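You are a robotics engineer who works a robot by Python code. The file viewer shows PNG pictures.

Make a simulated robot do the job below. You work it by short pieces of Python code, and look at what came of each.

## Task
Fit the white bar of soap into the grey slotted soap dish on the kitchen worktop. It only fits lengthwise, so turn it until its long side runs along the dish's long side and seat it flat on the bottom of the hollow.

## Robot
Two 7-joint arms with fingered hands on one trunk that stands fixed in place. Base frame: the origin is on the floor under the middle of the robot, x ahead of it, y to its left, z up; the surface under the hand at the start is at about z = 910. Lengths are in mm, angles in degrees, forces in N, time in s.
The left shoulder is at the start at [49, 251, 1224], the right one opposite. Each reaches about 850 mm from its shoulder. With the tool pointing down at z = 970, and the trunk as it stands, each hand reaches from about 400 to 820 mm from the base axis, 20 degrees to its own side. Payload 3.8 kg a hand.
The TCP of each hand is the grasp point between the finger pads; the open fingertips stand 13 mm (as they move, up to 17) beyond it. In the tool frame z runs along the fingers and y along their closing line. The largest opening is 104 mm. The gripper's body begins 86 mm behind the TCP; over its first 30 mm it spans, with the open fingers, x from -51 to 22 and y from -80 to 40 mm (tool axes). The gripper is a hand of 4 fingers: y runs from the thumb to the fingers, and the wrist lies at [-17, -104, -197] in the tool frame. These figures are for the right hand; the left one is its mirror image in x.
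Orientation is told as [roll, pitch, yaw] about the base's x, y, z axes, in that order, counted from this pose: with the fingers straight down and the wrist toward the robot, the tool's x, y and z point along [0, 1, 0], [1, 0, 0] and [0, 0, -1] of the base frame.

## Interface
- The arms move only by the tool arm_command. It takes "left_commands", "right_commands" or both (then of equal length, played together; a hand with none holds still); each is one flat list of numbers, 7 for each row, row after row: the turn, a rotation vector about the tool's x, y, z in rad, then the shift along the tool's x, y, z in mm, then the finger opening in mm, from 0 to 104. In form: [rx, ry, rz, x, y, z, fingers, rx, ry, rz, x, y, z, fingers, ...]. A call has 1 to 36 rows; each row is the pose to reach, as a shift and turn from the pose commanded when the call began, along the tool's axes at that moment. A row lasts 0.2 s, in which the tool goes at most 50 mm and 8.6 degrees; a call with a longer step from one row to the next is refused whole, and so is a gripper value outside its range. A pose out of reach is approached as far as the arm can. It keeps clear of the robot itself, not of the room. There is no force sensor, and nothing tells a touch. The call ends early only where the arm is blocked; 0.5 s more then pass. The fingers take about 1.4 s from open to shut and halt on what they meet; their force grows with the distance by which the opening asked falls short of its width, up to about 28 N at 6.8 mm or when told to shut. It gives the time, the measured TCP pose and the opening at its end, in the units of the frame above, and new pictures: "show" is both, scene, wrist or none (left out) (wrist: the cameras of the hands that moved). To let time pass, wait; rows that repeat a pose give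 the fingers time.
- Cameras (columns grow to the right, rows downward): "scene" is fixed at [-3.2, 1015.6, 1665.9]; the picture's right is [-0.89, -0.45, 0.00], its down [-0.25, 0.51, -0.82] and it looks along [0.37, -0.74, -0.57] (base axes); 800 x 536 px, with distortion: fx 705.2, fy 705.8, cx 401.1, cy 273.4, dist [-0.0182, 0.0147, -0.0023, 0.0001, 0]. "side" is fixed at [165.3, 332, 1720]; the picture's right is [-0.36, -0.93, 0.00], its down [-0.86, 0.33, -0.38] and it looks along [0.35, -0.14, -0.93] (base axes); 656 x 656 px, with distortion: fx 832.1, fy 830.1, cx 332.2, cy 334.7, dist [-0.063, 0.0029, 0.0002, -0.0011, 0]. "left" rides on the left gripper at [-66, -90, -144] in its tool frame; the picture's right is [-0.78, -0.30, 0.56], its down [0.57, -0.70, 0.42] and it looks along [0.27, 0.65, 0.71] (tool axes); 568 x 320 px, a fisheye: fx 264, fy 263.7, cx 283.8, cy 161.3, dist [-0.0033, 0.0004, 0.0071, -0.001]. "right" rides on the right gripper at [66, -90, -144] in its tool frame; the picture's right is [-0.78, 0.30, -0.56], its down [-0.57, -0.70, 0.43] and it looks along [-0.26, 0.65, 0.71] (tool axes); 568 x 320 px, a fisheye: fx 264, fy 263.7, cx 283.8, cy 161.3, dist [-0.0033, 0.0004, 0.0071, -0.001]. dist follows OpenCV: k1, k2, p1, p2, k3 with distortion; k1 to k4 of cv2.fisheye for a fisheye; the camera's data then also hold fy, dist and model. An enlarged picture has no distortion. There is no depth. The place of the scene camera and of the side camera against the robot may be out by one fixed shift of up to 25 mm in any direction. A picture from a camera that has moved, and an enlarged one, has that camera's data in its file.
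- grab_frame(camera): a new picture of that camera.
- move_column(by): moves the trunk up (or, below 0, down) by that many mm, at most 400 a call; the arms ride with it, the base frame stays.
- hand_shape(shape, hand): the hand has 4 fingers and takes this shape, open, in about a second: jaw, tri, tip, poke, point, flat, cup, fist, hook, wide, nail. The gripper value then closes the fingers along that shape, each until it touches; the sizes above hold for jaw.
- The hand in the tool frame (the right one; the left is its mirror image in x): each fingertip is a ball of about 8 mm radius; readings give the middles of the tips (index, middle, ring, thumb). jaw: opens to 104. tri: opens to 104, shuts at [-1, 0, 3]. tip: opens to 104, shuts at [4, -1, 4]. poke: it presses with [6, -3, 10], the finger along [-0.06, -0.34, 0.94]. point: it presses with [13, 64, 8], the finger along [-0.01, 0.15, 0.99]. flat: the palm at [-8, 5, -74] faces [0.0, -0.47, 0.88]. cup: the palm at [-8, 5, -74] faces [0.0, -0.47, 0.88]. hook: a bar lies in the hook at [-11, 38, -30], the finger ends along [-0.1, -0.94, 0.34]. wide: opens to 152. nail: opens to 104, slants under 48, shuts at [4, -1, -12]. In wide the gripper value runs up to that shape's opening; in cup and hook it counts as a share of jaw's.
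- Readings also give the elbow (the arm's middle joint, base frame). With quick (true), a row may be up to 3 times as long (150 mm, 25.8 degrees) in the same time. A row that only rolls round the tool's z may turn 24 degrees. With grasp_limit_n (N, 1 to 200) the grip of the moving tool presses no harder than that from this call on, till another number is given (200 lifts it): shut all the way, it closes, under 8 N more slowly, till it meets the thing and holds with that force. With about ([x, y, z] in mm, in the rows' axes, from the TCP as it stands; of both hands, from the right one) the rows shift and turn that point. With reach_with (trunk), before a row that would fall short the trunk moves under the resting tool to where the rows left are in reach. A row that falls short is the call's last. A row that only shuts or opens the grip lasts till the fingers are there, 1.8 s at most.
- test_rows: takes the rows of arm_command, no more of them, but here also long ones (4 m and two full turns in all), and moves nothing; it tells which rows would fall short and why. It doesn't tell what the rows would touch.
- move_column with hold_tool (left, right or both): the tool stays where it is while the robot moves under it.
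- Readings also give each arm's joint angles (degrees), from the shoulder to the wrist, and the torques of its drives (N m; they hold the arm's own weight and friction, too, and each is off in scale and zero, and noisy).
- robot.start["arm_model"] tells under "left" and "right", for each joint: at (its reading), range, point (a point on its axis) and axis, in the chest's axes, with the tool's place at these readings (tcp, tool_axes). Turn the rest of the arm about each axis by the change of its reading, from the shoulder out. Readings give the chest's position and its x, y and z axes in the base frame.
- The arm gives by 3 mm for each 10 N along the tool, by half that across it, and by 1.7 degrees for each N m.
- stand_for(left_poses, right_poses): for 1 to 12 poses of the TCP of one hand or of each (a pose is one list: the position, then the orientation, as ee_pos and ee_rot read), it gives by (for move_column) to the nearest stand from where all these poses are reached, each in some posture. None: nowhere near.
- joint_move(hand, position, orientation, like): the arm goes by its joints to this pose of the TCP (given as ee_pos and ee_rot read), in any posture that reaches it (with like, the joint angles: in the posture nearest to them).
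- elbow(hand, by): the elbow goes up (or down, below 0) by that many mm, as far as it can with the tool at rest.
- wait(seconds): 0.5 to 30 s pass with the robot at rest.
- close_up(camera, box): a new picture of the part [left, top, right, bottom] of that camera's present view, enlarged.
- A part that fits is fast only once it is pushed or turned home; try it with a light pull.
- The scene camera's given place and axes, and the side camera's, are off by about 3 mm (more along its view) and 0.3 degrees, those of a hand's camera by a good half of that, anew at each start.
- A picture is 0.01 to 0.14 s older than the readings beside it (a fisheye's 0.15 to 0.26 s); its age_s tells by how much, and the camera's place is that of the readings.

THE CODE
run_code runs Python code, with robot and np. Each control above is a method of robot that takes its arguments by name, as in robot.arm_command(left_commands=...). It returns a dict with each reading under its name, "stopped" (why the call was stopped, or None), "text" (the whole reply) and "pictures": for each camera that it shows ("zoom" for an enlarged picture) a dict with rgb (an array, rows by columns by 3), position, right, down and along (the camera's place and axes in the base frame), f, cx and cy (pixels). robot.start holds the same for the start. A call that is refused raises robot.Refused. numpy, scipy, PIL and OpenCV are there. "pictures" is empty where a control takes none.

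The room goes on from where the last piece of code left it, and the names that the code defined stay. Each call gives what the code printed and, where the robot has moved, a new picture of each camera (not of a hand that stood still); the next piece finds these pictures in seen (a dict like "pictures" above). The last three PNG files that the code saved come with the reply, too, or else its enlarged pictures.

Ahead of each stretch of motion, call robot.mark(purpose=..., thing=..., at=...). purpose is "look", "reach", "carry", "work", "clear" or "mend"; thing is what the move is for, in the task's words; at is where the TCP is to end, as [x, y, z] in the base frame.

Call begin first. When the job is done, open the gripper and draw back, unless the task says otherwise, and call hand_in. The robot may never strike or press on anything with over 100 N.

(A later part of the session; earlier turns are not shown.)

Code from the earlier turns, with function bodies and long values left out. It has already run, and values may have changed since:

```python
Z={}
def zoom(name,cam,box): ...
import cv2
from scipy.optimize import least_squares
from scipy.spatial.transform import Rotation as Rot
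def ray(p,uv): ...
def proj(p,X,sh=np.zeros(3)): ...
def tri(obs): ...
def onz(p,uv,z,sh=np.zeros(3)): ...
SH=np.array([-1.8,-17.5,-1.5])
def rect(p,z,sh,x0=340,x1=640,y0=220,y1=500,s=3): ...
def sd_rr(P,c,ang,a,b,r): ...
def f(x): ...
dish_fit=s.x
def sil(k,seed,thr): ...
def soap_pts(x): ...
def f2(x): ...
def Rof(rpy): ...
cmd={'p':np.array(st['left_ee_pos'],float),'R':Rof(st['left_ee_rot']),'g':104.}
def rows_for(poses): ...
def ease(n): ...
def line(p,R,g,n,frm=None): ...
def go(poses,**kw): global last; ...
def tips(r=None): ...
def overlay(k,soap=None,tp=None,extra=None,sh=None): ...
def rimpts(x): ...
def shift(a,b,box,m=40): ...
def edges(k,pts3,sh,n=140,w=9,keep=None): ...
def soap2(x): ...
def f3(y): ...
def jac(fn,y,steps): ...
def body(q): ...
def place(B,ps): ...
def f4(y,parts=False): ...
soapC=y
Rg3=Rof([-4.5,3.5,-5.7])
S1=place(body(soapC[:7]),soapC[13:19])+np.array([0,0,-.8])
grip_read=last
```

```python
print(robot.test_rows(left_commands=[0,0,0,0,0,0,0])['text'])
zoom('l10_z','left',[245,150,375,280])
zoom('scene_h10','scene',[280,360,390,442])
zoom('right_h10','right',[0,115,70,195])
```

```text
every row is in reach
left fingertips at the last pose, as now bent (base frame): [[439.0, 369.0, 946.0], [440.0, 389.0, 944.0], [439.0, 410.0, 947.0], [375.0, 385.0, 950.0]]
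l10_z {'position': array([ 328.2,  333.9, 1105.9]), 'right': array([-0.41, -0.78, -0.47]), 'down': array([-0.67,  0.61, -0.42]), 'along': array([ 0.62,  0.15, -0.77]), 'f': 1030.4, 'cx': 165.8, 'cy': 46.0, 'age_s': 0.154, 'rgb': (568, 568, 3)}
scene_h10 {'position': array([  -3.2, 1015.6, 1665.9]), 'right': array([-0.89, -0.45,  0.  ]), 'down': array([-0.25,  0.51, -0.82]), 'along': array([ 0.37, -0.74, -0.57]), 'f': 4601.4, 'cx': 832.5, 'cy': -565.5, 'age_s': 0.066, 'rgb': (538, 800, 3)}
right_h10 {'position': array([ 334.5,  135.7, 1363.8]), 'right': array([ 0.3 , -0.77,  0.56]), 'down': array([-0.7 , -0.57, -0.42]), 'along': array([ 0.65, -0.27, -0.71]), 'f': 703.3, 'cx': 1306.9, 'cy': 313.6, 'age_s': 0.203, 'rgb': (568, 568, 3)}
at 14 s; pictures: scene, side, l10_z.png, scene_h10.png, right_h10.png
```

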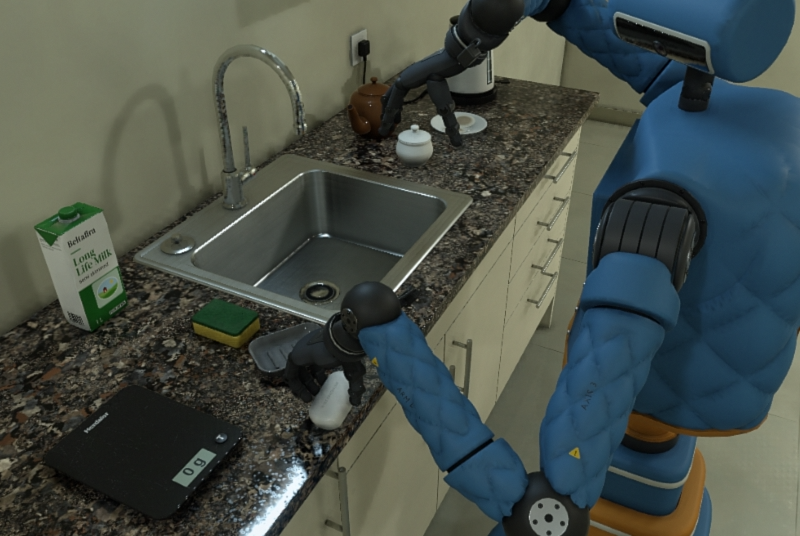

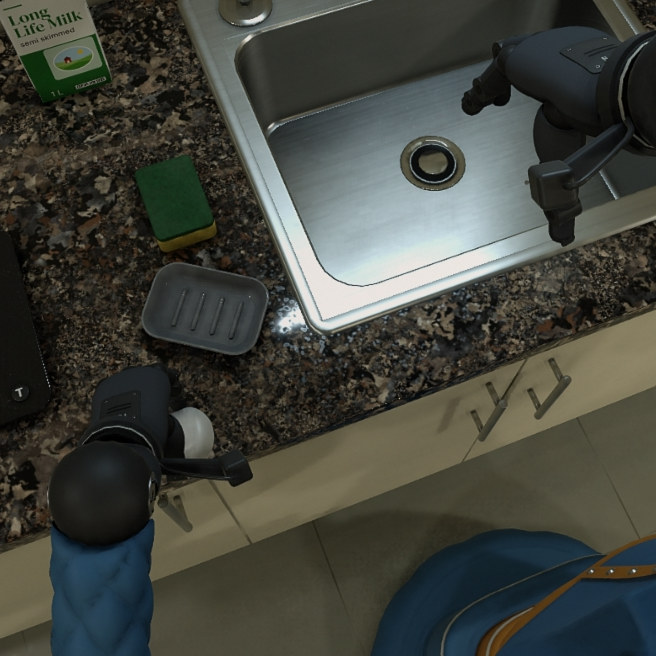

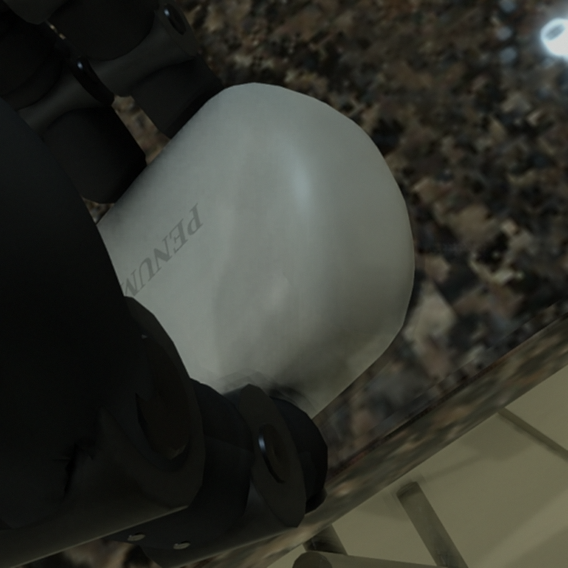

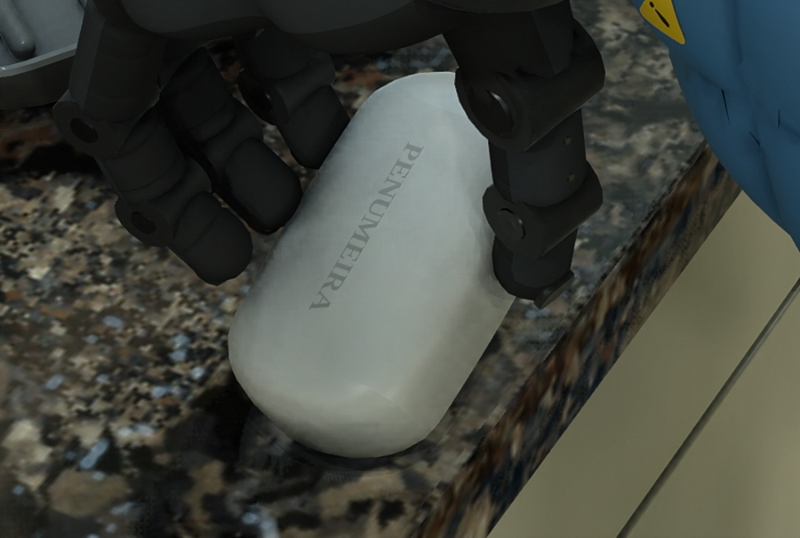

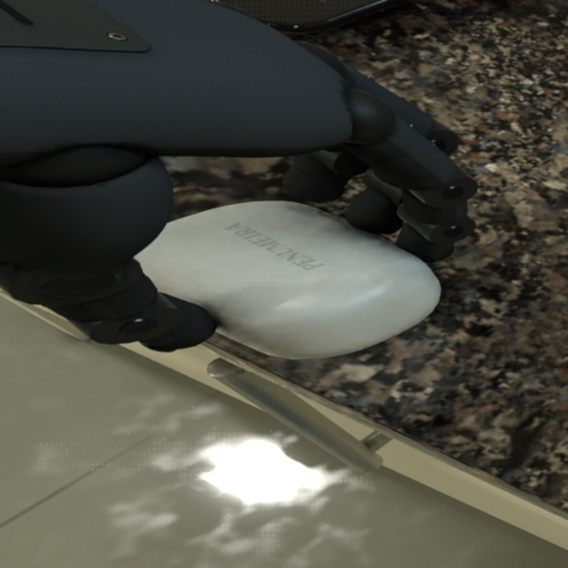

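```python
B=body(soapC[:7]);Lb=np.array([[soapC[31],soapC[33],soapC[2]],[soapC[32],soapC[33],soapC[2]]])
offs={'side':soapC[19:21],'scene':soapC[21:23],'right':soapC[25:27],'l':np.array([0.9,0.5])}
def camoff(k): return offs['side'] if k.startswith('side') else offs['scene'] if k.startswith('scene') else offs['right'] if k.startswith('right') else offs['l']
def fitpose(sils,lets,p0):
    def f(ps):
        P=place(B,ps);Lw=place(Lb,ps);out=[]
        for k in set(sils)|set(lets):
            sh=SH if k[0]=='s' else np.zeros(3)
            sc=Z[k]['f']/((ps[:3]-Z[k]['position'])@Z[k]['along']);o=camoff(k)*sc
            if k in sils:
                h=cv2.convexHull((proj(Z[k],P,sh)+o).astype(np.float32))
                out+=[cv2.pointPolygonTest(h,(float(u),float(v)),True)/sc for u,v in sils[k]]
            for i,u,v in lets.get(k,[]): out+=list(2*(proj(Z[k],Lw[i],sh)[0]+o-[u,v])/sc)
        return np.array(out)
    stp=np.array([.05,.05,.05,.002,.002,.002])
    s=least_squares(f,p0,jac=lambda y:jac(f,y,stp),loss='soft_l1',f_scale=.5,x_scale=stp)
    print('pose',s.x[:3],np.degrees(s.x[3:]),'res',np.std(s.fun),'lowest',place(B,s.x)[:,2].min());return s.x
def inbody(ps,T): return (T-ps[:3])@Rot.from_euler('xyz',ps[3:]).as_matrix()
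ps10=fitpose({'scene_h10':[(228,335),(233,375),(255,405),(300,440),(345,457),(385,456),(422,439),(460,384),(500,322),(237,303),(262,258),(358,110),(380,85),(415,73),(448,72)],
 'l10_z':[(150,165),(195,115),(222,90),(245,83),(290,88),(340,112),(380,158),(408,215),(415,270),(404,325),(360,375),(320,412)]},
 {'scene_h10':[(0,404,143),(1,308,307)],'l10_z':[(0,196,206)]},np.array([410,389,940,0,.4,1.5]))
print(inbody(ps10,tips()))
ps8=fitpose({'scene_h8':[(226,370),(232,410),(255,450),(300,485),(350,501),(400,500),(440,487),(490,432),(540,378),(235,335),(280,280),(330,222),(380,170),(405,151),(445,140),(480,141)],
 'l8_z':[(150,178),(225,125),(260,117),(300,125),(350,155),(395,210),(425,280),(428,335),(412,380),(390,403),(340,437)]},
 {'scene_h8':[(0,452,190),(1,338,319)],'l8_z':[(0,224,224)]},soapC[13:19])
print(inbody(ps8,tips(grip_read)))
overlay('scene_h10',place(B,ps10),tips());overlay('l10_z',place(B,ps10),tips())
```

```text
pose [408.82 384.95 940.32] [ 7.72 24.68 86.39] res 0.4022540897481296 lowest 912.3565403938645
[[-14.55 -31.33   4.17]
 [  4.87 -30.54  11.88]
 [ 23.55 -27.2   22.03]
 [ -3.96  34.37   4.6 ]]
pose [401.44 389.36 929.17] [ 3.27 -0.12 88.51] res 0.32015964761028065 lowest 913.8288823183514
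[[-17.78 -34.27  -4.13]
 [  1.32 -36.64  -4.57]
 [ 22.85 -34.7   -2.13]
 [ -4.16  34.82  -2.14]]
at 14 s; pictures: scene_h10_o.png, l10_z_o.png
```

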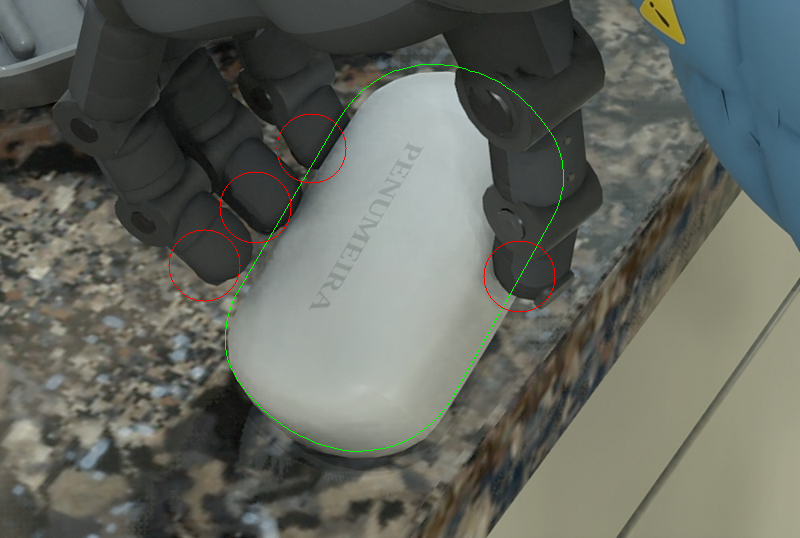

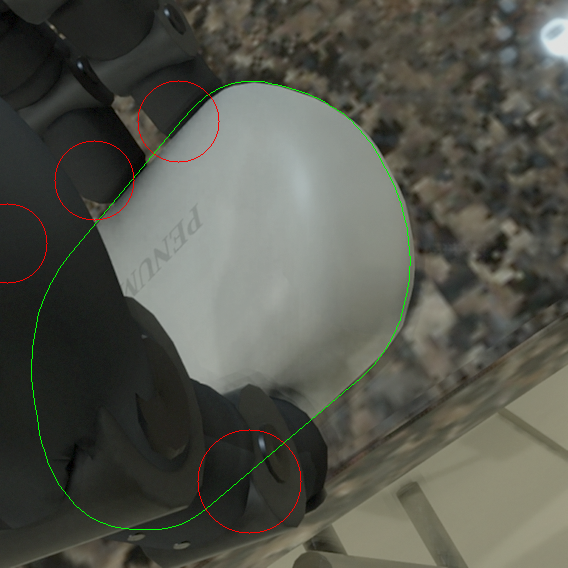

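```python
robot.mark(purpose='mend',thing='white bar of soap',at=[409,385,930.5])
Rg4=Rof([-4.5,3.0,-4.5])
P=[([412,381,947.5],Rg3,0),([412,381,942.5],Rg3,0),([412,381,938],Rg3,0),([411.5,381.5,936],Rg3,60),([410,383,933.5],Rof([-4.5,3.2,-5]),70),([409,384.5,931.5],Rg4,70),([409,385,931],Rg4,70)]
r=go([(np.array(p,float),R,g_) for p,R,g_ in P])
print(tips())
```

```text
None cmd [409. 385. 931.]
  time 15.9
  left_ee_pos [409.7, 385.5, 931.1]
  left_ee_rot [-4.6, 3.0, -4.5]
  left_gripper_width 71.1
  left_fingertips [[-11.1, 43.0, 3.7], [11.5, 42.4, 3.7], [32.3, 44.2, 0.8], [0.1, -46.5, 2.9]]
  left_joint angles [-2.9, 49.2, 14.7, 127.2, 51.9, -82.6, 17.4]
  left_joint torques [6.0, 9.42, 4.67, 3.85, -0.06, 0.71, 0.12]
  left_elbow [48.7, 500.2, 1014.1]
  chest position [32.9, 1.7, 1222.9]
[[451.47 370.82 926.06]
 [452.55 393.33 924.28]
 [456.05 414.08 925.4 ]
 [363.25 389.02 930.64]]
at 16 s; pictures: scene, left, side
```

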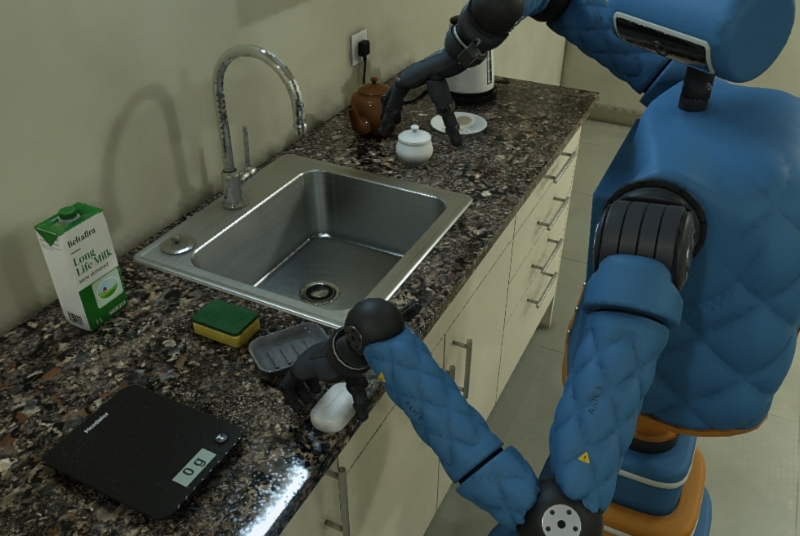

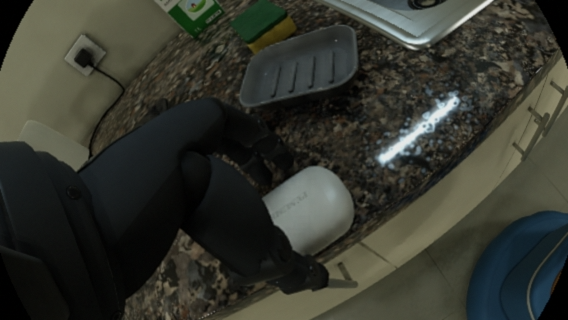

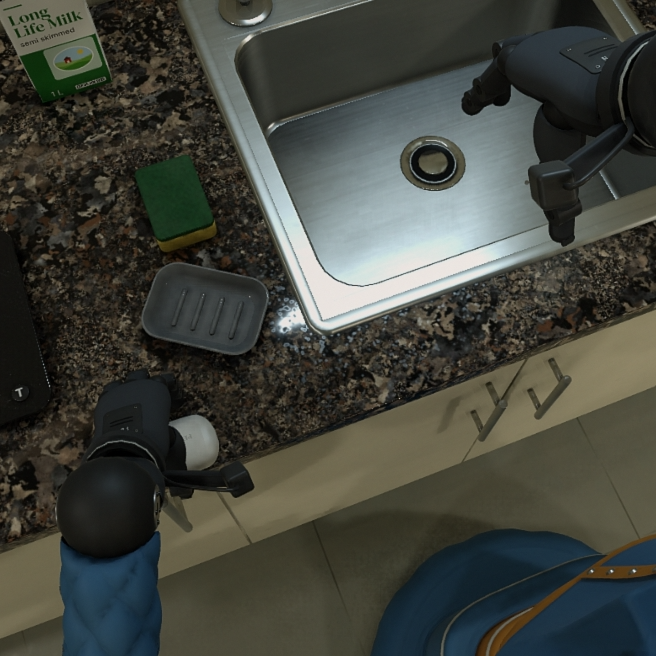

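```python
zoom('l11_z','left',[245,140,375,270])
zoom('scene_h11','scene',[285,365,385,440])
```

```text
l11_z {'position': array([ 322.9,  337.3, 1084.7]), 'right': array([-0.38, -0.79, -0.48]), 'down': array([-0.68,  0.59, -0.43]), 'along': array([ 0.62,  0.16, -0.77]), 'f': 1048.0, 'cx': 165.3, 'cy': 88.2, 'age_s': 0.175, 'rgb': (568, 568, 3)}
scene_h11 {'position': array([  -3.2, 1015.6, 1665.9]), 'right': array([-0.89, -0.45,  0.  ]), 'down': array([-0.25,  0.51, -0.82]), 'along': array([ 0.37, -0.74, -0.57]), 'f': 5030.6, 'cx': 872.5, 'cy': -653.7, 'age_s': 0.054, 'rgb': (538, 800, 3)}
at 16 s; pictures: l11_z.png, scene_h11.png
```

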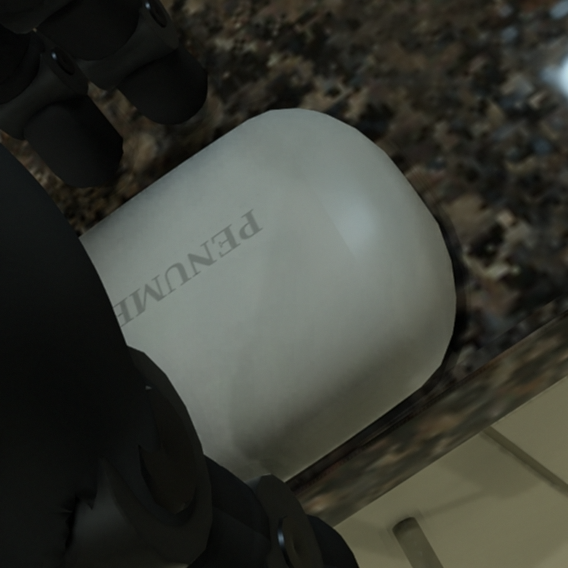

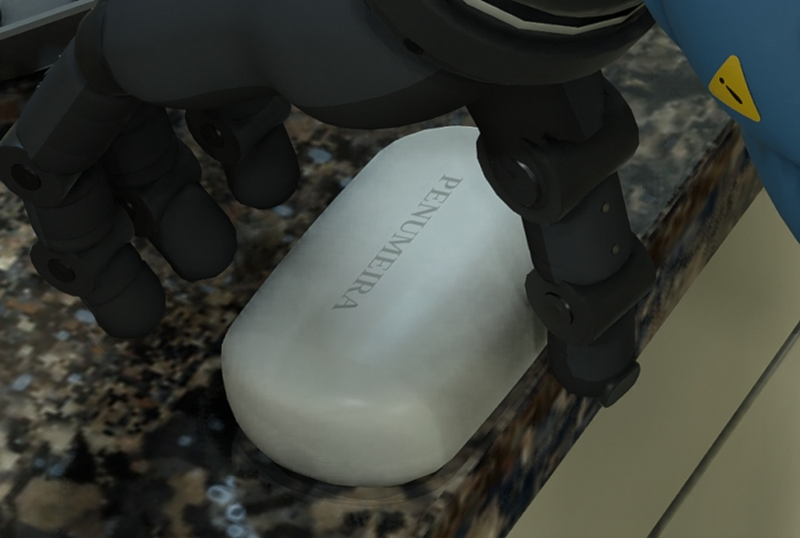

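```python
ps11=fitpose({'scene_h11':[(222,355),(226,395),(248,436),(290,468),(345,485),(395,485),(435,472),(490,413),(540,354),(230,328),(280,267),(330,205),(375,157),(400,139),(440,127),(475,127)],
 'l11_z':[(90,231),(160,180),(240,123),(275,110),(310,109),(355,128),(400,170),(440,230),(456,290),(450,345),(425,383),(360,428),(295,474)]},
 {'scene_h11':[(0,443,175),(1,332,306)],'l11_z':[(0,252,209)]},soapC[13:19])
print(inbody(ps11,tips()))
print('soap in tool',(ps11[:3]-np.array(last['left_ee_pos']))@Rof(last['left_ee_rot']))
overlay('scene_h11',place(B,ps11),tips())
```

```text
pose [404.16 386.31 929.04] [ 5.82  0.34 88.58] res 0.3336895667701855 lowest 913.2316471750052
[[-14.31 -47.74   1.78]
 [  8.23 -48.43   0.19]
 [ 29.06 -51.27   1.74]
 [  1.69  40.92  -2.55]]
soap in tool [ 0.56 -5.47  2.31]
at 16 s; pictures: scene_h11_o.png
```

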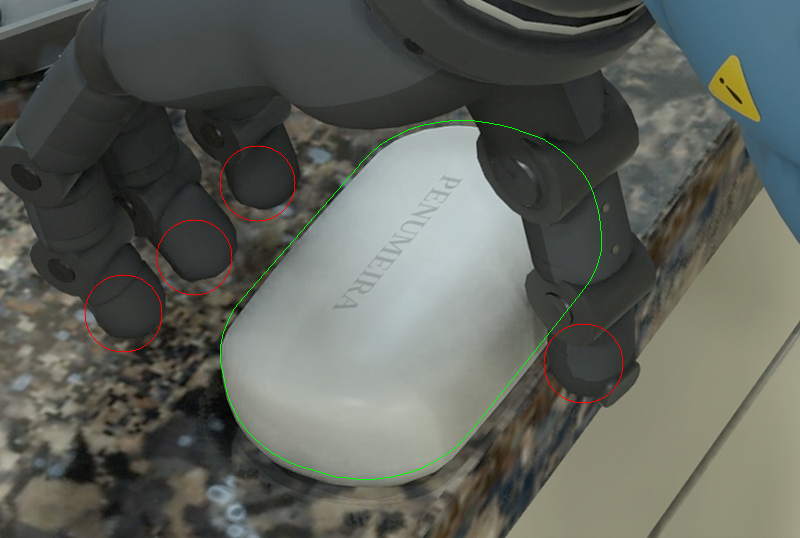

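```python
robot.mark(purpose='mend',thing='white bar of soap',at=[404.5,384,929.5])
Rg5=Rof([-4.7,4.0,-3.8]);pg=np.array([404.5,384,929.5])
P=[((cmd['p']+pg)/2,Rof([-4.6,3.5,-4.1]),68),(pg,Rg5,64),(pg,Rg5,0)]+[(pg,Rg5,0)]*5
r=go(P,grasp_limit_n=12)
print(tips())
zoom('l12_z','left',[245,140,375,270])
zoom('scene_h12','scene',[285,365,385,440])
```

```text
None cmd [404.5 384.  929.5]
  time 18.8
  left_ee_pos [404.5, 384.7, 930.6]
  left_ee_rot [-4.6, 4.2, -3.6]
  left_gripper_width 48.8
  left_fingertips [[-10.9, 32.1, 3.7], [11.0, 32.2, 4.1], [32.2, 30.4, 0.2], [0.5, -34.3, 3.2]]
  left_joint angles [-3.2, 49.2, 14.7, 127.9, 51.6, -83.7, 18.8]
  left_joint torques [5.6, 9.24, 4.64, 3.86, -0.06, 0.72, 0.1]
  left_elbow [50.4, 499.4, 1011.4]
  chest position [32.9, 1.8, 1223.0]
[[435.54 371.56 925.44]
 [436.85 393.32 923.29]
 [436.57 414.83 925.6 ]
 [370.14 387.1  929.89]]
l12_z {'position': array([ 321.7,  333.7, 1085.1]), 'right': array([-0.38, -0.8 , -0.47]), 'down': array([-0.7 ,  0.58, -0.42]), 'along': array([ 0.61,  0.17, -0.78]), 'f': 1048.0, 'cx': 165.3, 'cy': 88.2, 'age_s': 0.155, 'rgb': (568, 568, 3)}
scene_h12 {'position': array([  -3.2, 1015.6, 1665.9]), 'right': array([-0.89, -0.45,  0.  ]), 'down': array([-0.25,  0.51, -0.82]), 'along': array([ 0.37, -0.74, -0.57]), 'f': 5030.6, 'cx': 872.5, 'cy': -653.7, 'age_s': 0.067, 'rgb': (538, 800, 3)}
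at 19 s; pictures: scene, left, side, l12_z.png, scene_h12.png
```

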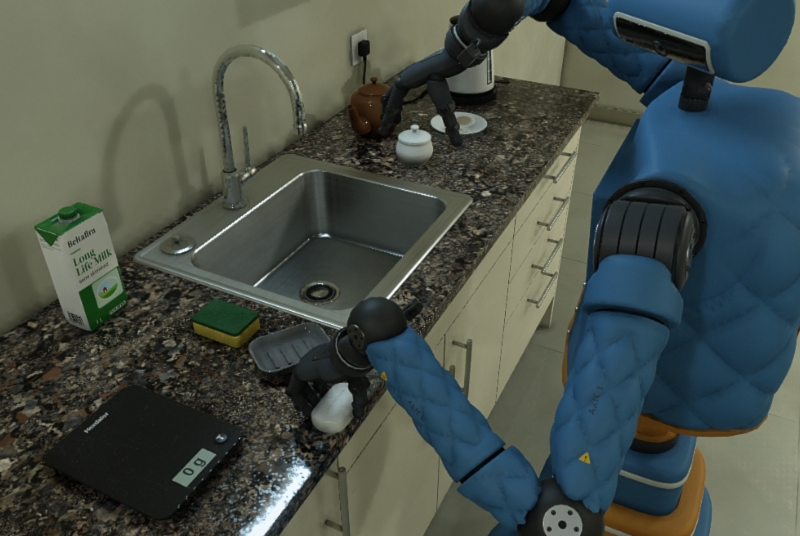

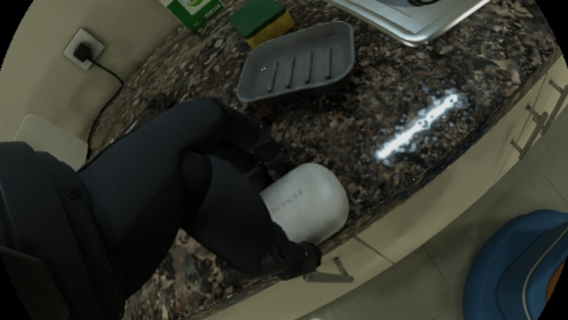

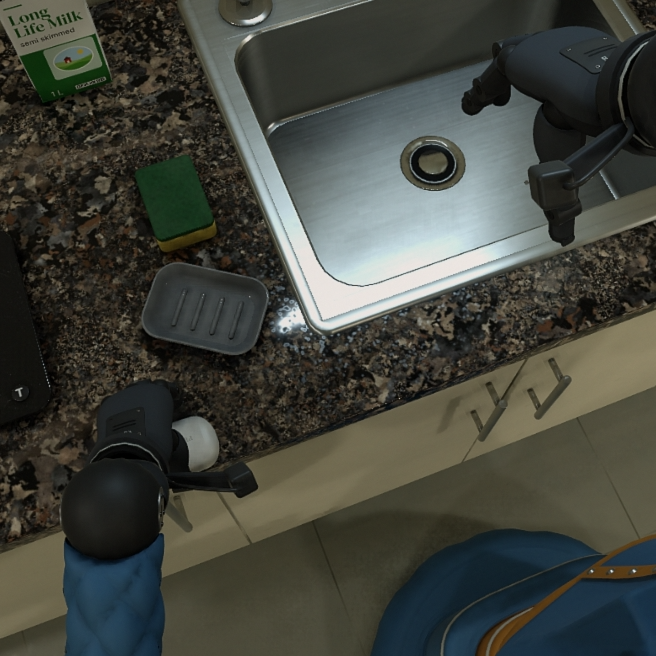

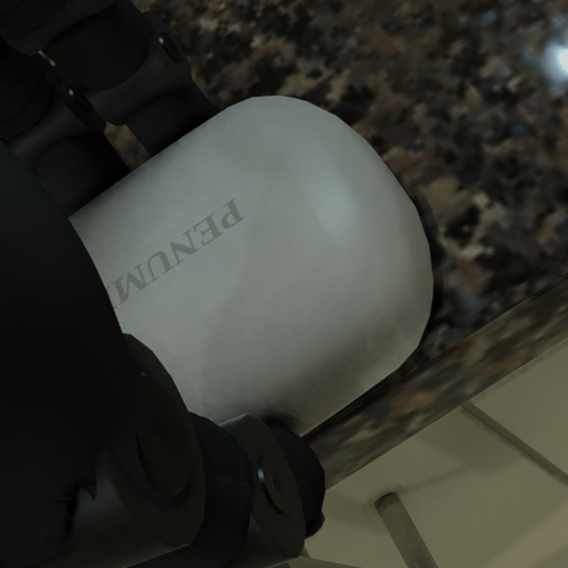

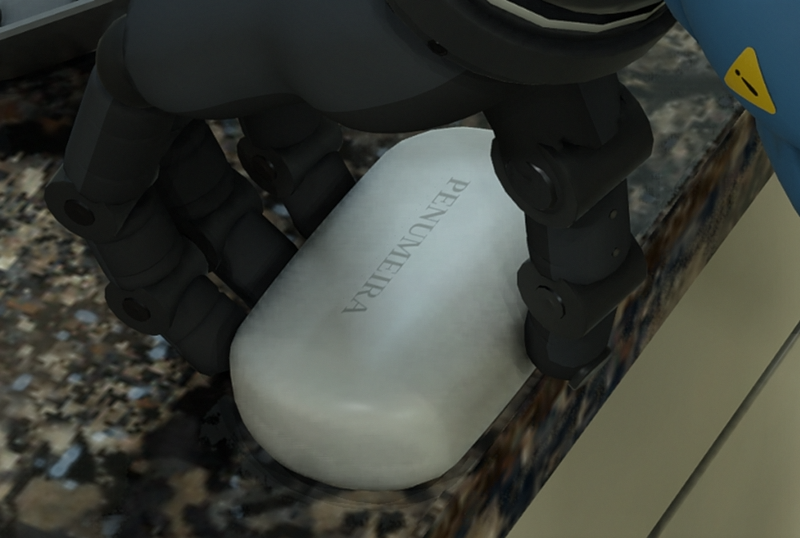

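```python
grip_read=last
ps12=fitpose({'scene_h12':[(230,360),(235,400),(257,441),(298,473),(352,489),(402,489),(441,475),(490,421),(533,367),(238,331),(285,271),(335,210),(383,158),(408,140),(445,128),(485,128)],
 'l12_z':[(75,213),(150,160),(220,112),(255,97),(290,97),(335,116),(380,158),(418,218),(433,275),(428,328),(405,363),(355,400),(310,431)]},
 {'scene_h12':[(0,452,178),(1,341,311)],'l12_z':[(0,233,198)]},ps11)
print(inbody(ps12,tips()))
robot.mark(purpose='carry',thing='white bar of soap',at=[536,308,948])
r=go(line([410,381.5,950],Rg5,0,5))
print(tips())
zoom('l13_z','left',[245,140,375,270])
zoom('scene_h13','scene',[285,355,385,430])
print(shift(Z['l12_z']['rgb'],Z['l13_z']['rgb'],(135,190,255,295)))
```

```text
pose [403.14 385.34 927.85] [ 4.67  0.81 88.74] res 0.37891176979778657 lowest 912.0600786118058
[[-13.03 -32.8    0.08]
 [  8.78 -33.78  -1.7 ]
 [ 30.24 -32.81   0.85]
 [  1.01  33.09  -0.64]]
None cmd [410.  381.5 950. ]
  time 20.1
  left_ee_pos [409.4, 380.9, 950.3]
  left_ee_rot [-4.6, 4.2, -3.6]
  left_gripper_width 48.7
  left_fingertips [[-10.9, 32.1, 3.7], [11.0, 32.2, 4.1], [32.3, 30.0, 1.4], [0.5, -34.3, 3.2]]
  left_joint angles [0.7, 51.0, 13.7, 128.3, 53.5, -86.5, 20.8]
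  left_joint torques [6.82, 9.95, 4.69, 3.41, -0.04, 0.73, 0.14]
  left_elbow [66.1, 505.2, 1023.1]
  chest position [33.0, 1.9, 1223.0]
[[440.44 367.76 945.14]
 [441.75 389.52 942.99]
 [440.98 411.06 944.13]
 [375.04 383.3  949.59]]
l13_z {'position': array([ 328. ,  331. , 1107.2]), 'right': array([-0.38, -0.79, -0.47]), 'down': array([-0.7 ,  0.58, -0.42]), 'along': array([ 0.61,  0.17, -0.78]), 'f': 1048.0, 'cx': 165.3, 'cy': 88.2, 'age_s': 0.154, 'rgb': (568, 568, 3)}
scene_h13 {'position': array([  -3.2, 1015.6, 1665.9]), 'right': array([-0.89, -0.45,  0.  ]), 'down': array([-0.25,  0.51, -0.82]), 'along': array([ 0.37, -0.74, -0.57]), 'f': 5036.1, 'cx': 873.0, 'cy': -583.2, 'age_s': 0.099, 'rgb': (538, 800, 3)}
(0.9656373858451843, 0, 0)
at 20 s; pictures: scene, left, side, l13_z.png, scene_h13.png
```

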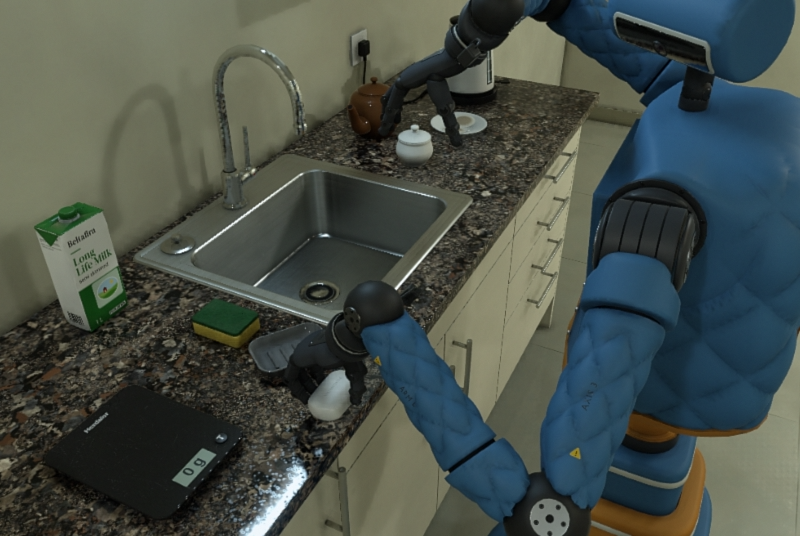

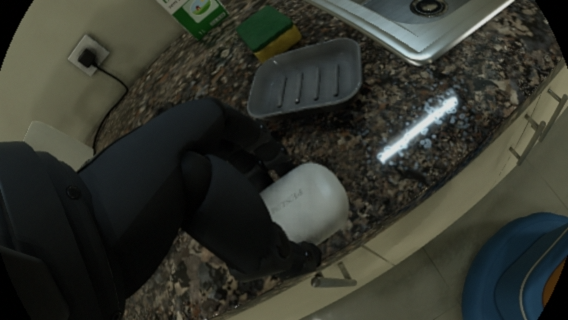

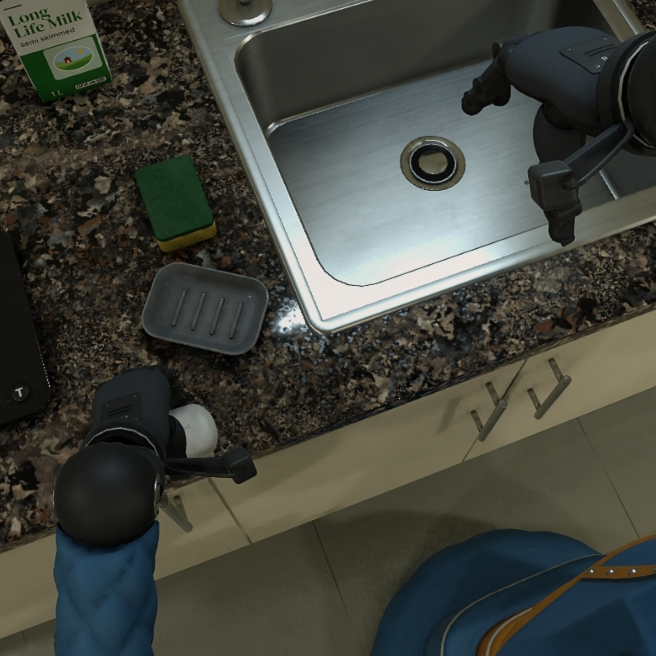

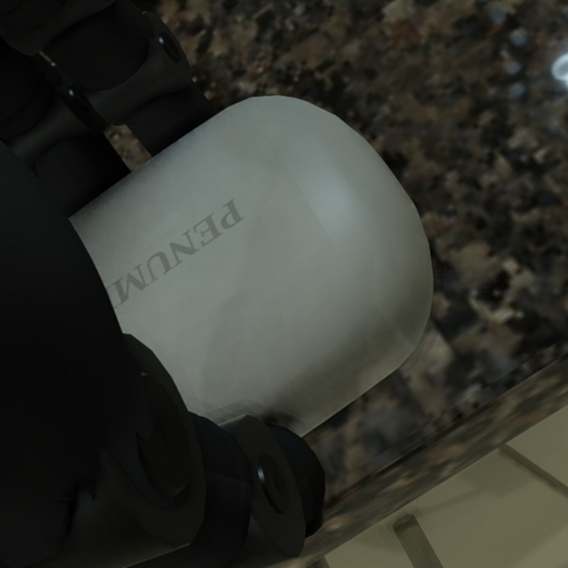

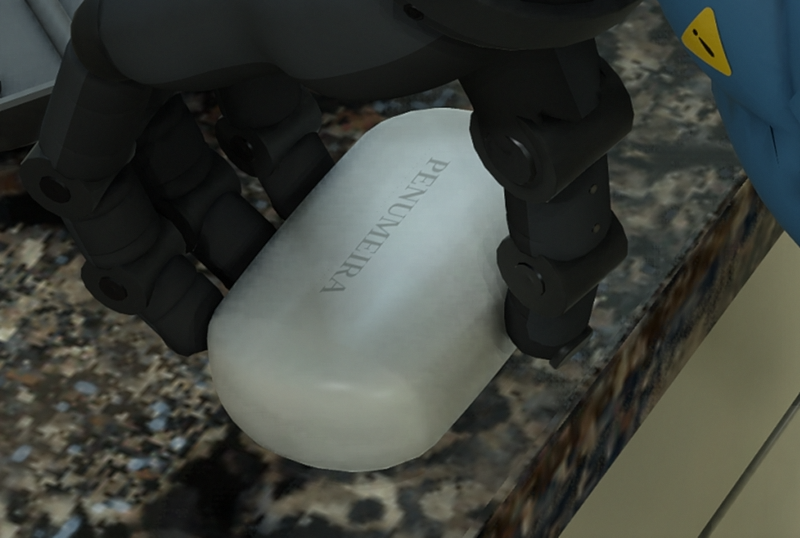

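```python
Rm=Rof(grip_read['left_ee_rot']);pm=np.array(grip_read['left_ee_pos'])
c_t=Rm.T@(ps12[:3]+[0,0,.8]-pm);Rs_t=Rm.T@Rot.from_euler('xyz',ps12[3:]).as_matrix()
dc=np.r_[dish_fit[:2]+SH[:2]];dyaw=np.degrees(dish_fit[2])
Rd=Rot.from_euler('z',dyaw-np.degrees(ps12[5])+0.2,degrees=True).as_matrix()@Rg5
nd=np.array([np.sin(dish_fit[2]),-np.cos(dish_fit[2])])
tgt=np.r_[dc-1.5*nd-(Rd@c_t)[:2],960.]
print(c_t,tgt)
C=[cmd['p'].copy(),np.array([428,371,985.]),np.r_[tgt[:2],995.],tgt]
rv=Rot.from_matrix(Rg5.T@Rd).as_rotvec();P=[]
for s_ in ease(12):
    p=(1-s_)**3*C[0]+3*(1-s_)**2*s_*C[1]+3*(1-s_)*s_**2*C[2]+s_**3*C[3]
    w=min(1,s_/0.9);w=w*w*(3-2*w)
    P.append((p,Rg5@Rot.from_rotvec(rv*w).as_matrix(),0))
for p,R,_ in P:
    W=(B@Rs_t.T+c_t)@R.T+p;d=sd_rr(W[:,:2],dc,dish_fit[2],*dish_fit[3:6])
    print(p,'gap to dish %.0f'%d.min(),'bottom over rim %.1f'%(W[:,2].min()-935.7))
print(robot.test_rows(left_commands=rows_for(P))['text'])
robot.mark(purpose='carry',thing='white bar of soap',at=[float(tgt[0]),float(tgt[1]),943.])
r=go(P)
print(tips())
zoom('l14_z','left',[245,140,375,270])
print(shift(Z['l12_z']['rgb'],Z['l14_z']['rgb'],(135,190,255,295)))
zoom('l14_w','left',[220,120,390,290])
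zoom('scene_h14','scene',[235,295,355,385])
zoom('side_h14','side',[130,235,280,385])
def held(r=None):
    r=r or last;R=Rof(r['left_ee_rot']);return (B@Rs_t.T+c_t)@R.T+np.array(r['left_ee_pos'])
for k in ('l14_w','scene_h14','side_h14'): overlay(k,held(),tips(),rimpts(dish_fit)+SH)
```

```text
[ 0.72 -1.25  1.99] [534.16 310.38 960.  ]
[411.   380.92 951.77] gap to dish 61 bottom over rim -1.7
[414.75 378.75 956.69] gap to dish 56 bottom over rim 3.2
[422.97 374.01 963.71] gap to dish 47 bottom over rim 10.3
[436.99 365.96 971.25] gap to dish 32 bottom over rim 17.8
[456.45 354.81 977.59] gap to dish 12 bottom over rim 24.1
[478.83 342.   981.25] gap to dish -12 bottom over rim 27.8
[500.31 329.72 981.39] gap to dish -34 bottom over rim 27.9
[517.29 320.02 978.12] gap to dish -42 bottom over rim 24.7
[527.94 313.93 972.54] gap to dish -41 bottom over rim 19.1
[532.79 311.16 966.43] gap to dish -41 bottom over rim 13.0
[534.07 310.43 961.75] gap to dish -41 bottom over rim 8.3
[534.16 310.38 960.  ] gap to dish -41 bottom over rim 6.5
every row is in reach
left fingertips at the last pose, as now bent (base frame): [[553.0, 283.0, 956.0], [566.0, 300.0, 954.0], [577.0, 318.0, 955.0], [507.0, 331.0, 960.0]]
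None cmd [534.16 310.38 960.  ]
  time 23.0
  left_ee_pos [534.1, 310.5, 961.6]
  left_ee_rot [-4.5, 4.0, -36.9]
  left_gripper_width 48.3
  left_fingertips [[-10.9, 32.1, 3.7], [11.0, 32.2, 4.1], [32.5, 28.7, -0.5], [0.5, -34.3, 3.2]]
  left_joint angles [40.0, 41.8, -16.9, 97.3, 63.9, -87.2, -12.5]
  left_joint torques [12.74, 6.62, 5.32, 4.63, 0.37, 0.77, 0.14]
  left_elbow [217.6, 459.8, 1039.6]
  chest position [33.7, 1.2, 1224.1]
[[552.85 282.47 956.53]
 [565.9  299.93 954.42]
 [576.36 319.34 957.55]
 [506.71 331.38 960.77]]
l14_z {'position': array([ 439.6,  312.4, 1117.1]), 'right': array([-0.75, -0.46, -0.47]), 'down': array([-0.26,  0.87, -0.42]), 'along': array([ 0.6 , -0.19, -0.77]), 'f': 1048.0, 'cx': 165.3, 'cy': 88.2, 'age_s': 0.167, 'rgb': (568, 568, 3)}
(0.937219500541687, 0, 2)
l14_w {'position': array([ 439.6,  312.4, 1117.1]), 'right': array([-0.75, -0.46, -0.47]), 'down': array([-0.26,  0.87, -0.42]), 'along': array([ 0.6 , -0.19, -0.77]), 'f': 771.8, 'cx': 207.5, 'cy': 129.8, 'age_s': 0.167, 'rgb': (568, 568, 3)}
scene_h14 {'position': array([  -3.2, 1015.6, 1665.9]), 'right': array([-0.89, -0.45,  0.  ]), 'down': array([-0.25,  0.51, -0.82]), 'along': array([ 0.37, -0.74, -0.57]), 'f': 4197.4, 'cx': 1032.6, 'cy': -128.6, 'age_s': 0.079, 'rgb': (538, 800, 3)}
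side_h14 {'position': array([ 165.3,  332. , 1720. ]), 'right': array([-0.36, -0.93,  0.  ]), 'down': array([-0.86,  0.33, -0.38]), 'along': array([ 0.35, -0.14, -0.93]), 'f': 3615.7, 'cx': 882.4, 'cy': 436.0, 'age_s': 0.096, 'rgb': (656, 656, 3)}
at 23 s; pictures: scene, left, side, l14_w_o.png, scene_h14_o.png, side_h14_o.png
```

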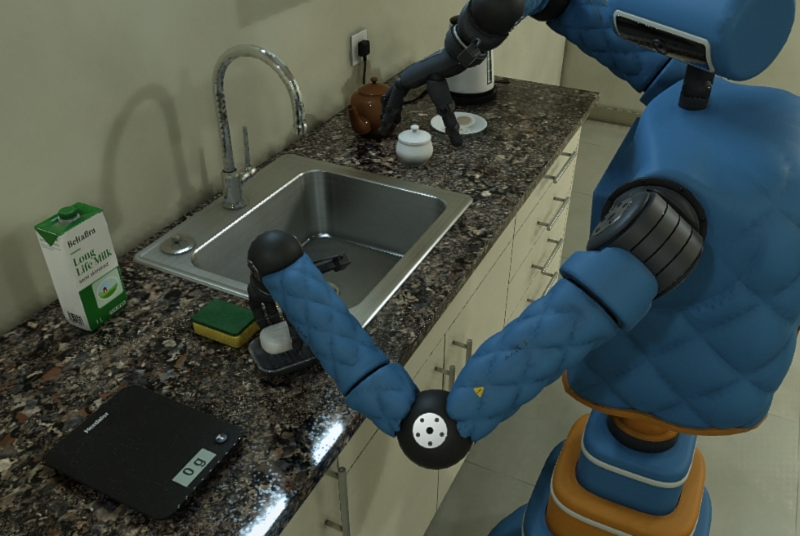

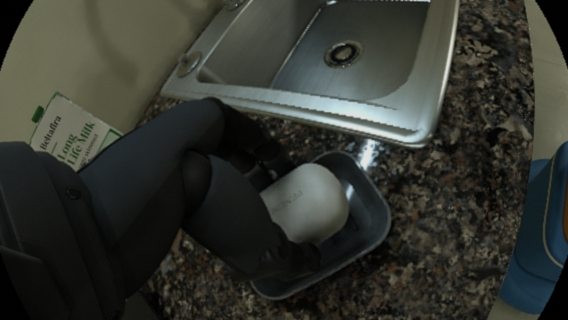

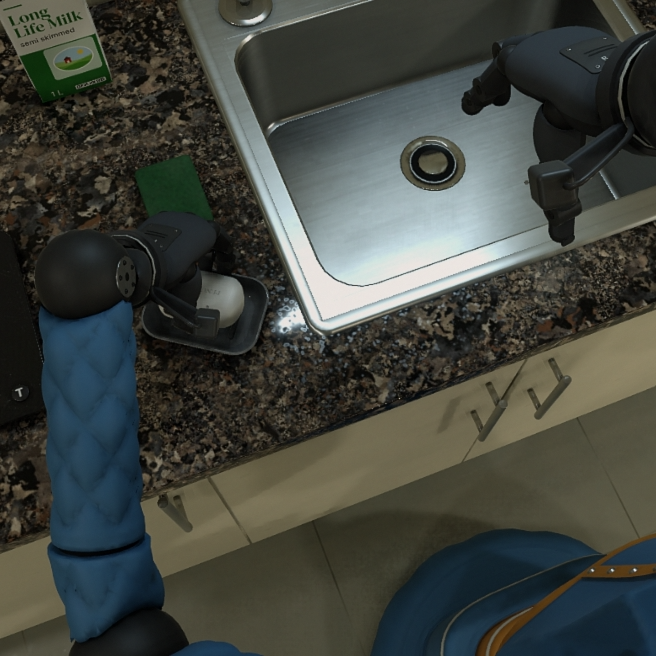

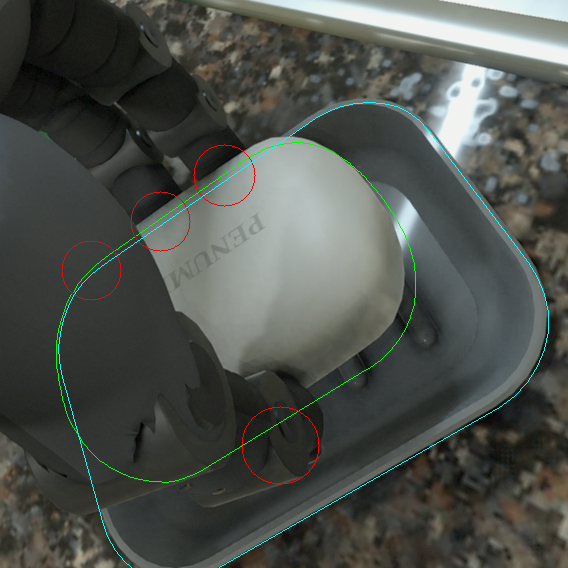

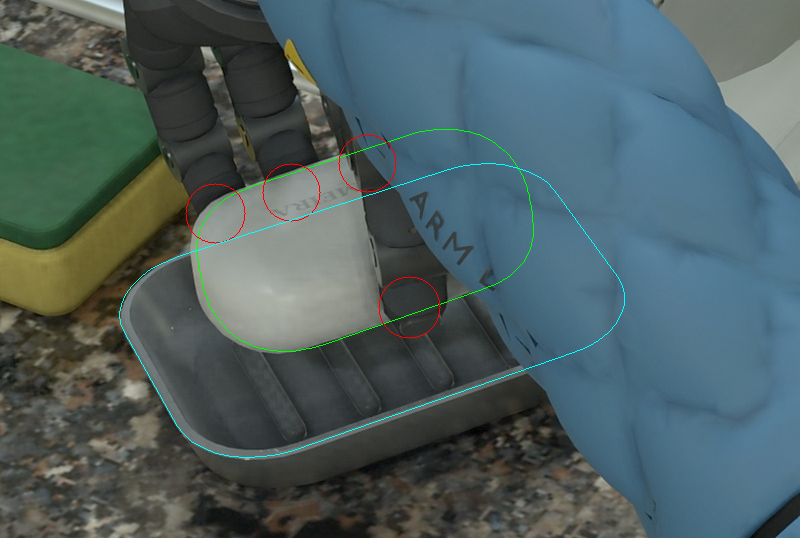

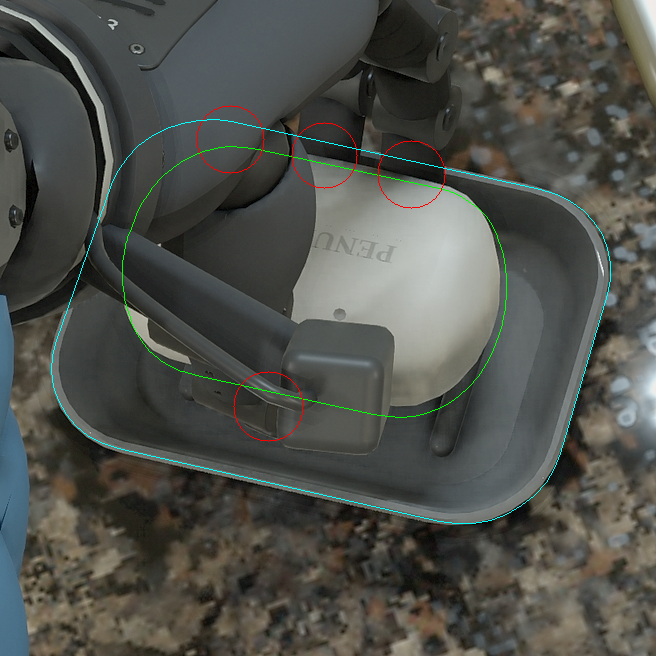

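```python
R=Rof(last['left_ee_rot']);p0=np.r_[R@c_t+last['left_ee_pos'],Rot.from_matrix(R@Rs_t).as_euler('xyz')]
print('model',p0[:3],np.degrees(p0[3:]))
Hh=held()
sil_={'side_h14':edges('side_h14',Hh,SH,w=16,keep=lambda e:e[0]>400 or (e[0]>320 and e[1]<200)),
      'scene_h14':edges('scene_h14',Hh,SH,w=14,keep=lambda e:e[0]<345 or (e[1]>300 and e[0]<375)),
      'l14_w':edges('l14_w',Hh,np.zeros(3),w=20,keep=lambda e:(e[1]<225 and e[0]>145) or (e[0]>315 and not(200<e[1]<255)))}
print({k:len(v) for k,v in sil_.items()})
ps14=fitpose(sil_,{'side_h14':[(0,396,247)],'scene_h14':[(1,272,212)],'l14_w':[(0,255,213)]},p0)
ud=np.array([np.cos(dish_fit[2]),np.sin(dish_fit[2])])
print('offset along, across',(ps14[:2]-dc)@ud,(ps14[:2]-dc)@nd)
print(inbody(ps14,tips()))
print('tips across',(tips()[:,:2]-dc)@nd,'along',(tips()[:,:2]-dc)@ud)
for k in ('l14_w','scene_h14','side_h14'): overlay(k,place(B,ps14),tips(),rimpts(dish_fit)+SH)
```

```text
model [533.33 311.78 959.65] [ 4.46  0.71 55.43]
{'side_h14': 58, 'scene_h14': 69, 'l14_w': 61}
pose [536.4  311.59 960.28] [ 3.97  0.63 56.85] res 0.7049357988866833 lowest 944.6572996246414
offset along, across 1.6558362164847265 1.015026498819953
[[-15.34 -29.9   -1.84]
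 [  6.44 -31.4   -3.62]
 [ 28.37 -29.32  -0.38]
 [  0.32  35.63  -1.97]]
tips across [ 31.09  31.92  29.51 -34.66] along [-12.97   8.82  30.72   1.08]
at 23 s; pictures: l14_w_o.png, scene_h14_o.png, side_h14_o.png
```

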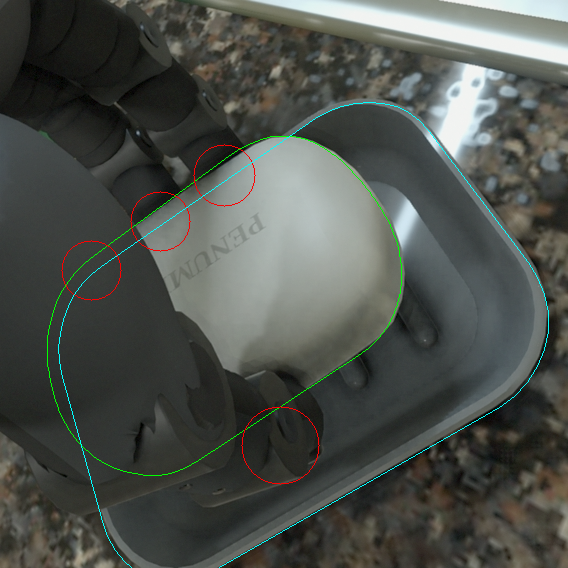

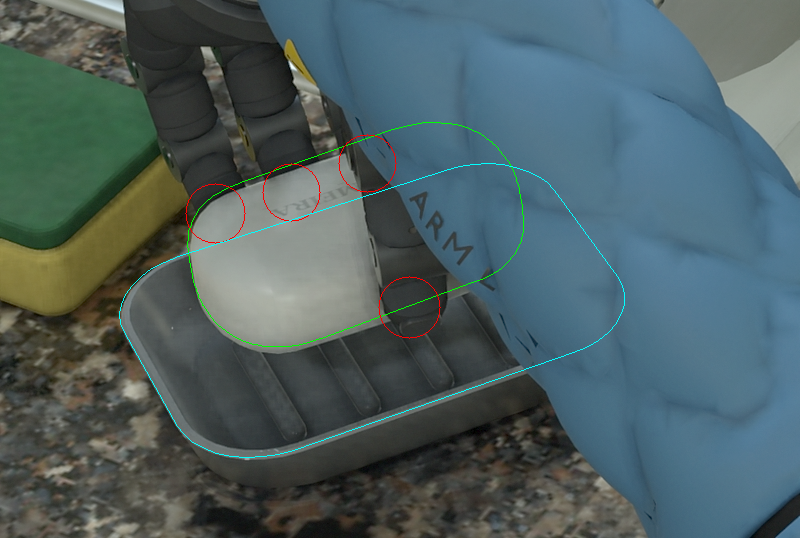

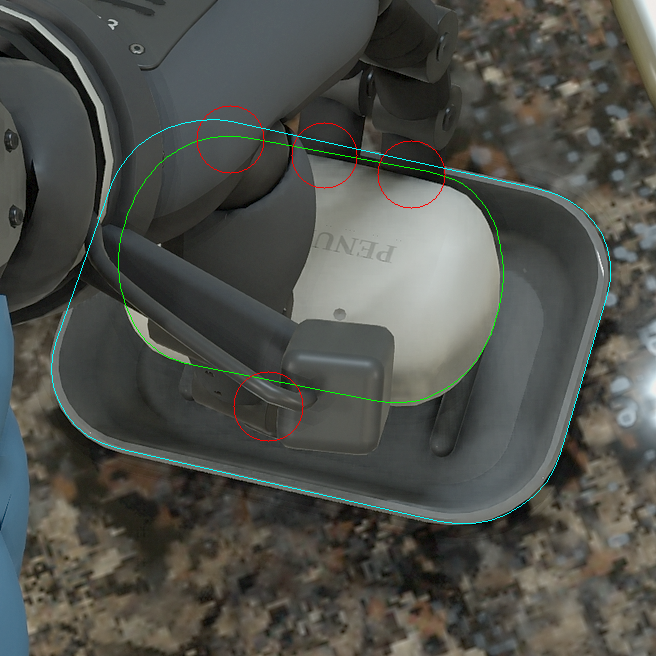

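```python
Rd2=Rot.from_euler('z',-0.8,degrees=True).as_matrix()@Rd
pl=np.r_[cmd['p'][:2]-1.4*ud-0.7*nd,941.2]
robot.mark(purpose='carry',thing='white bar of soap',at=[float(v) for v in pl])
r=go(line(pl,Rd2,0,5))
print(tips());print('tips across',(tips()[:,:2]-dc)@nd)
zoom('l15_z','left',[245,140,375,270])
print(shift(Z['l12_z']['rgb'],Z['l15_z']['rgb'],(135,190,255,295)))
zoom('l15_w','left',[230,130,400,300])
zoom('scene_h15','scene',[240,305,340,385])
zoom('side_h15','side',[130,235,280,385])
for k in ('l15_w','scene_h15','side_h15'): overlay(k,None,None,rimpts(dish_fit)+SH)
```

```text
None cmd [532.79 309.63 941.2 ]
  time 24.4
  left_ee_pos [530.7, 309.0, 942.5]
  left_ee_rot [-4.5, 3.9, -37.3]
  left_gripper_width 48.1
  left_fingertips [[-10.9, 32.1, 3.7], [11.0, 32.2, 4.1], [32.5, 28.7, -0.5], [0.5, -34.3, 3.2]]
  left_joint angles [37.6, 41.7, -16.9, 97.1, 63.5, -85.0, -13.9]
  left_joint torques [11.78, 6.53, 4.78, 4.45, 0.36, 0.68, 0.04]
  left_elbow [206.3, 463.6, 1034.5]
  chest position [33.3, 1.2, 1224.1]
[[549.26 280.83 937.49]
 [562.44 298.2  935.37]
 [573.02 317.54 938.5 ]
 [503.45 330.07 941.61]]
tips across [ 29.07  30.05  27.79 -36.59]
l15_z {'position': array([ 436.3,  313.8, 1097.7]), 'right': array([-0.76, -0.45, -0.47]), 'down': array([-0.26,  0.87, -0.42]), 'along': array([ 0.6 , -0.2 , -0.77]), 'f': 1048.0, 'cx': 165.3, 'cy': 88.2, 'age_s': 0.165, 'rgb': (568, 568, 3)}
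(0.9226524829864502, 0, 2)
l15_w {'position': array([ 436.3,  313.8, 1097.7]), 'right': array([-0.76, -0.45, -0.47]), 'down': array([-0.26,  0.87, -0.42]), 'along': array([ 0.6 , -0.2 , -0.77]), 'f': 751.4, 'cx': 172.2, 'cy': 95.8, 'age_s': 0.165, 'rgb': (568, 568, 3)}
scene_h15 {'position': array([  -3.2, 1015.6, 1665.9]), 'right': array([-0.89, -0.45,  0.  ]), 'down': array([-0.25,  0.51, -0.82]), 'along': array([ 0.37, -0.74, -0.57]), 'f': 4723.2, 'cx': 1145.3, 'cy': -211.9, 'age_s': 0.077, 'rgb': (538, 800, 3)}
side_h15 {'position': array([ 165.3,  332. , 1720. ]), 'right': array([-0.36, -0.93,  0.  ]), 'down': array([-0.86,  0.33, -0.38]), 'along': array([ 0.35, -0.14, -0.93]), 'f': 3615.7, 'cx': 882.4, 'cy': 436.0, 'age_s': 0.094, 'rgb': (656, 656, 3)}
at 24 s; pictures: scene, left, side, l15_w_o.png, scene_h15_o.png, side_h15_o.png
```

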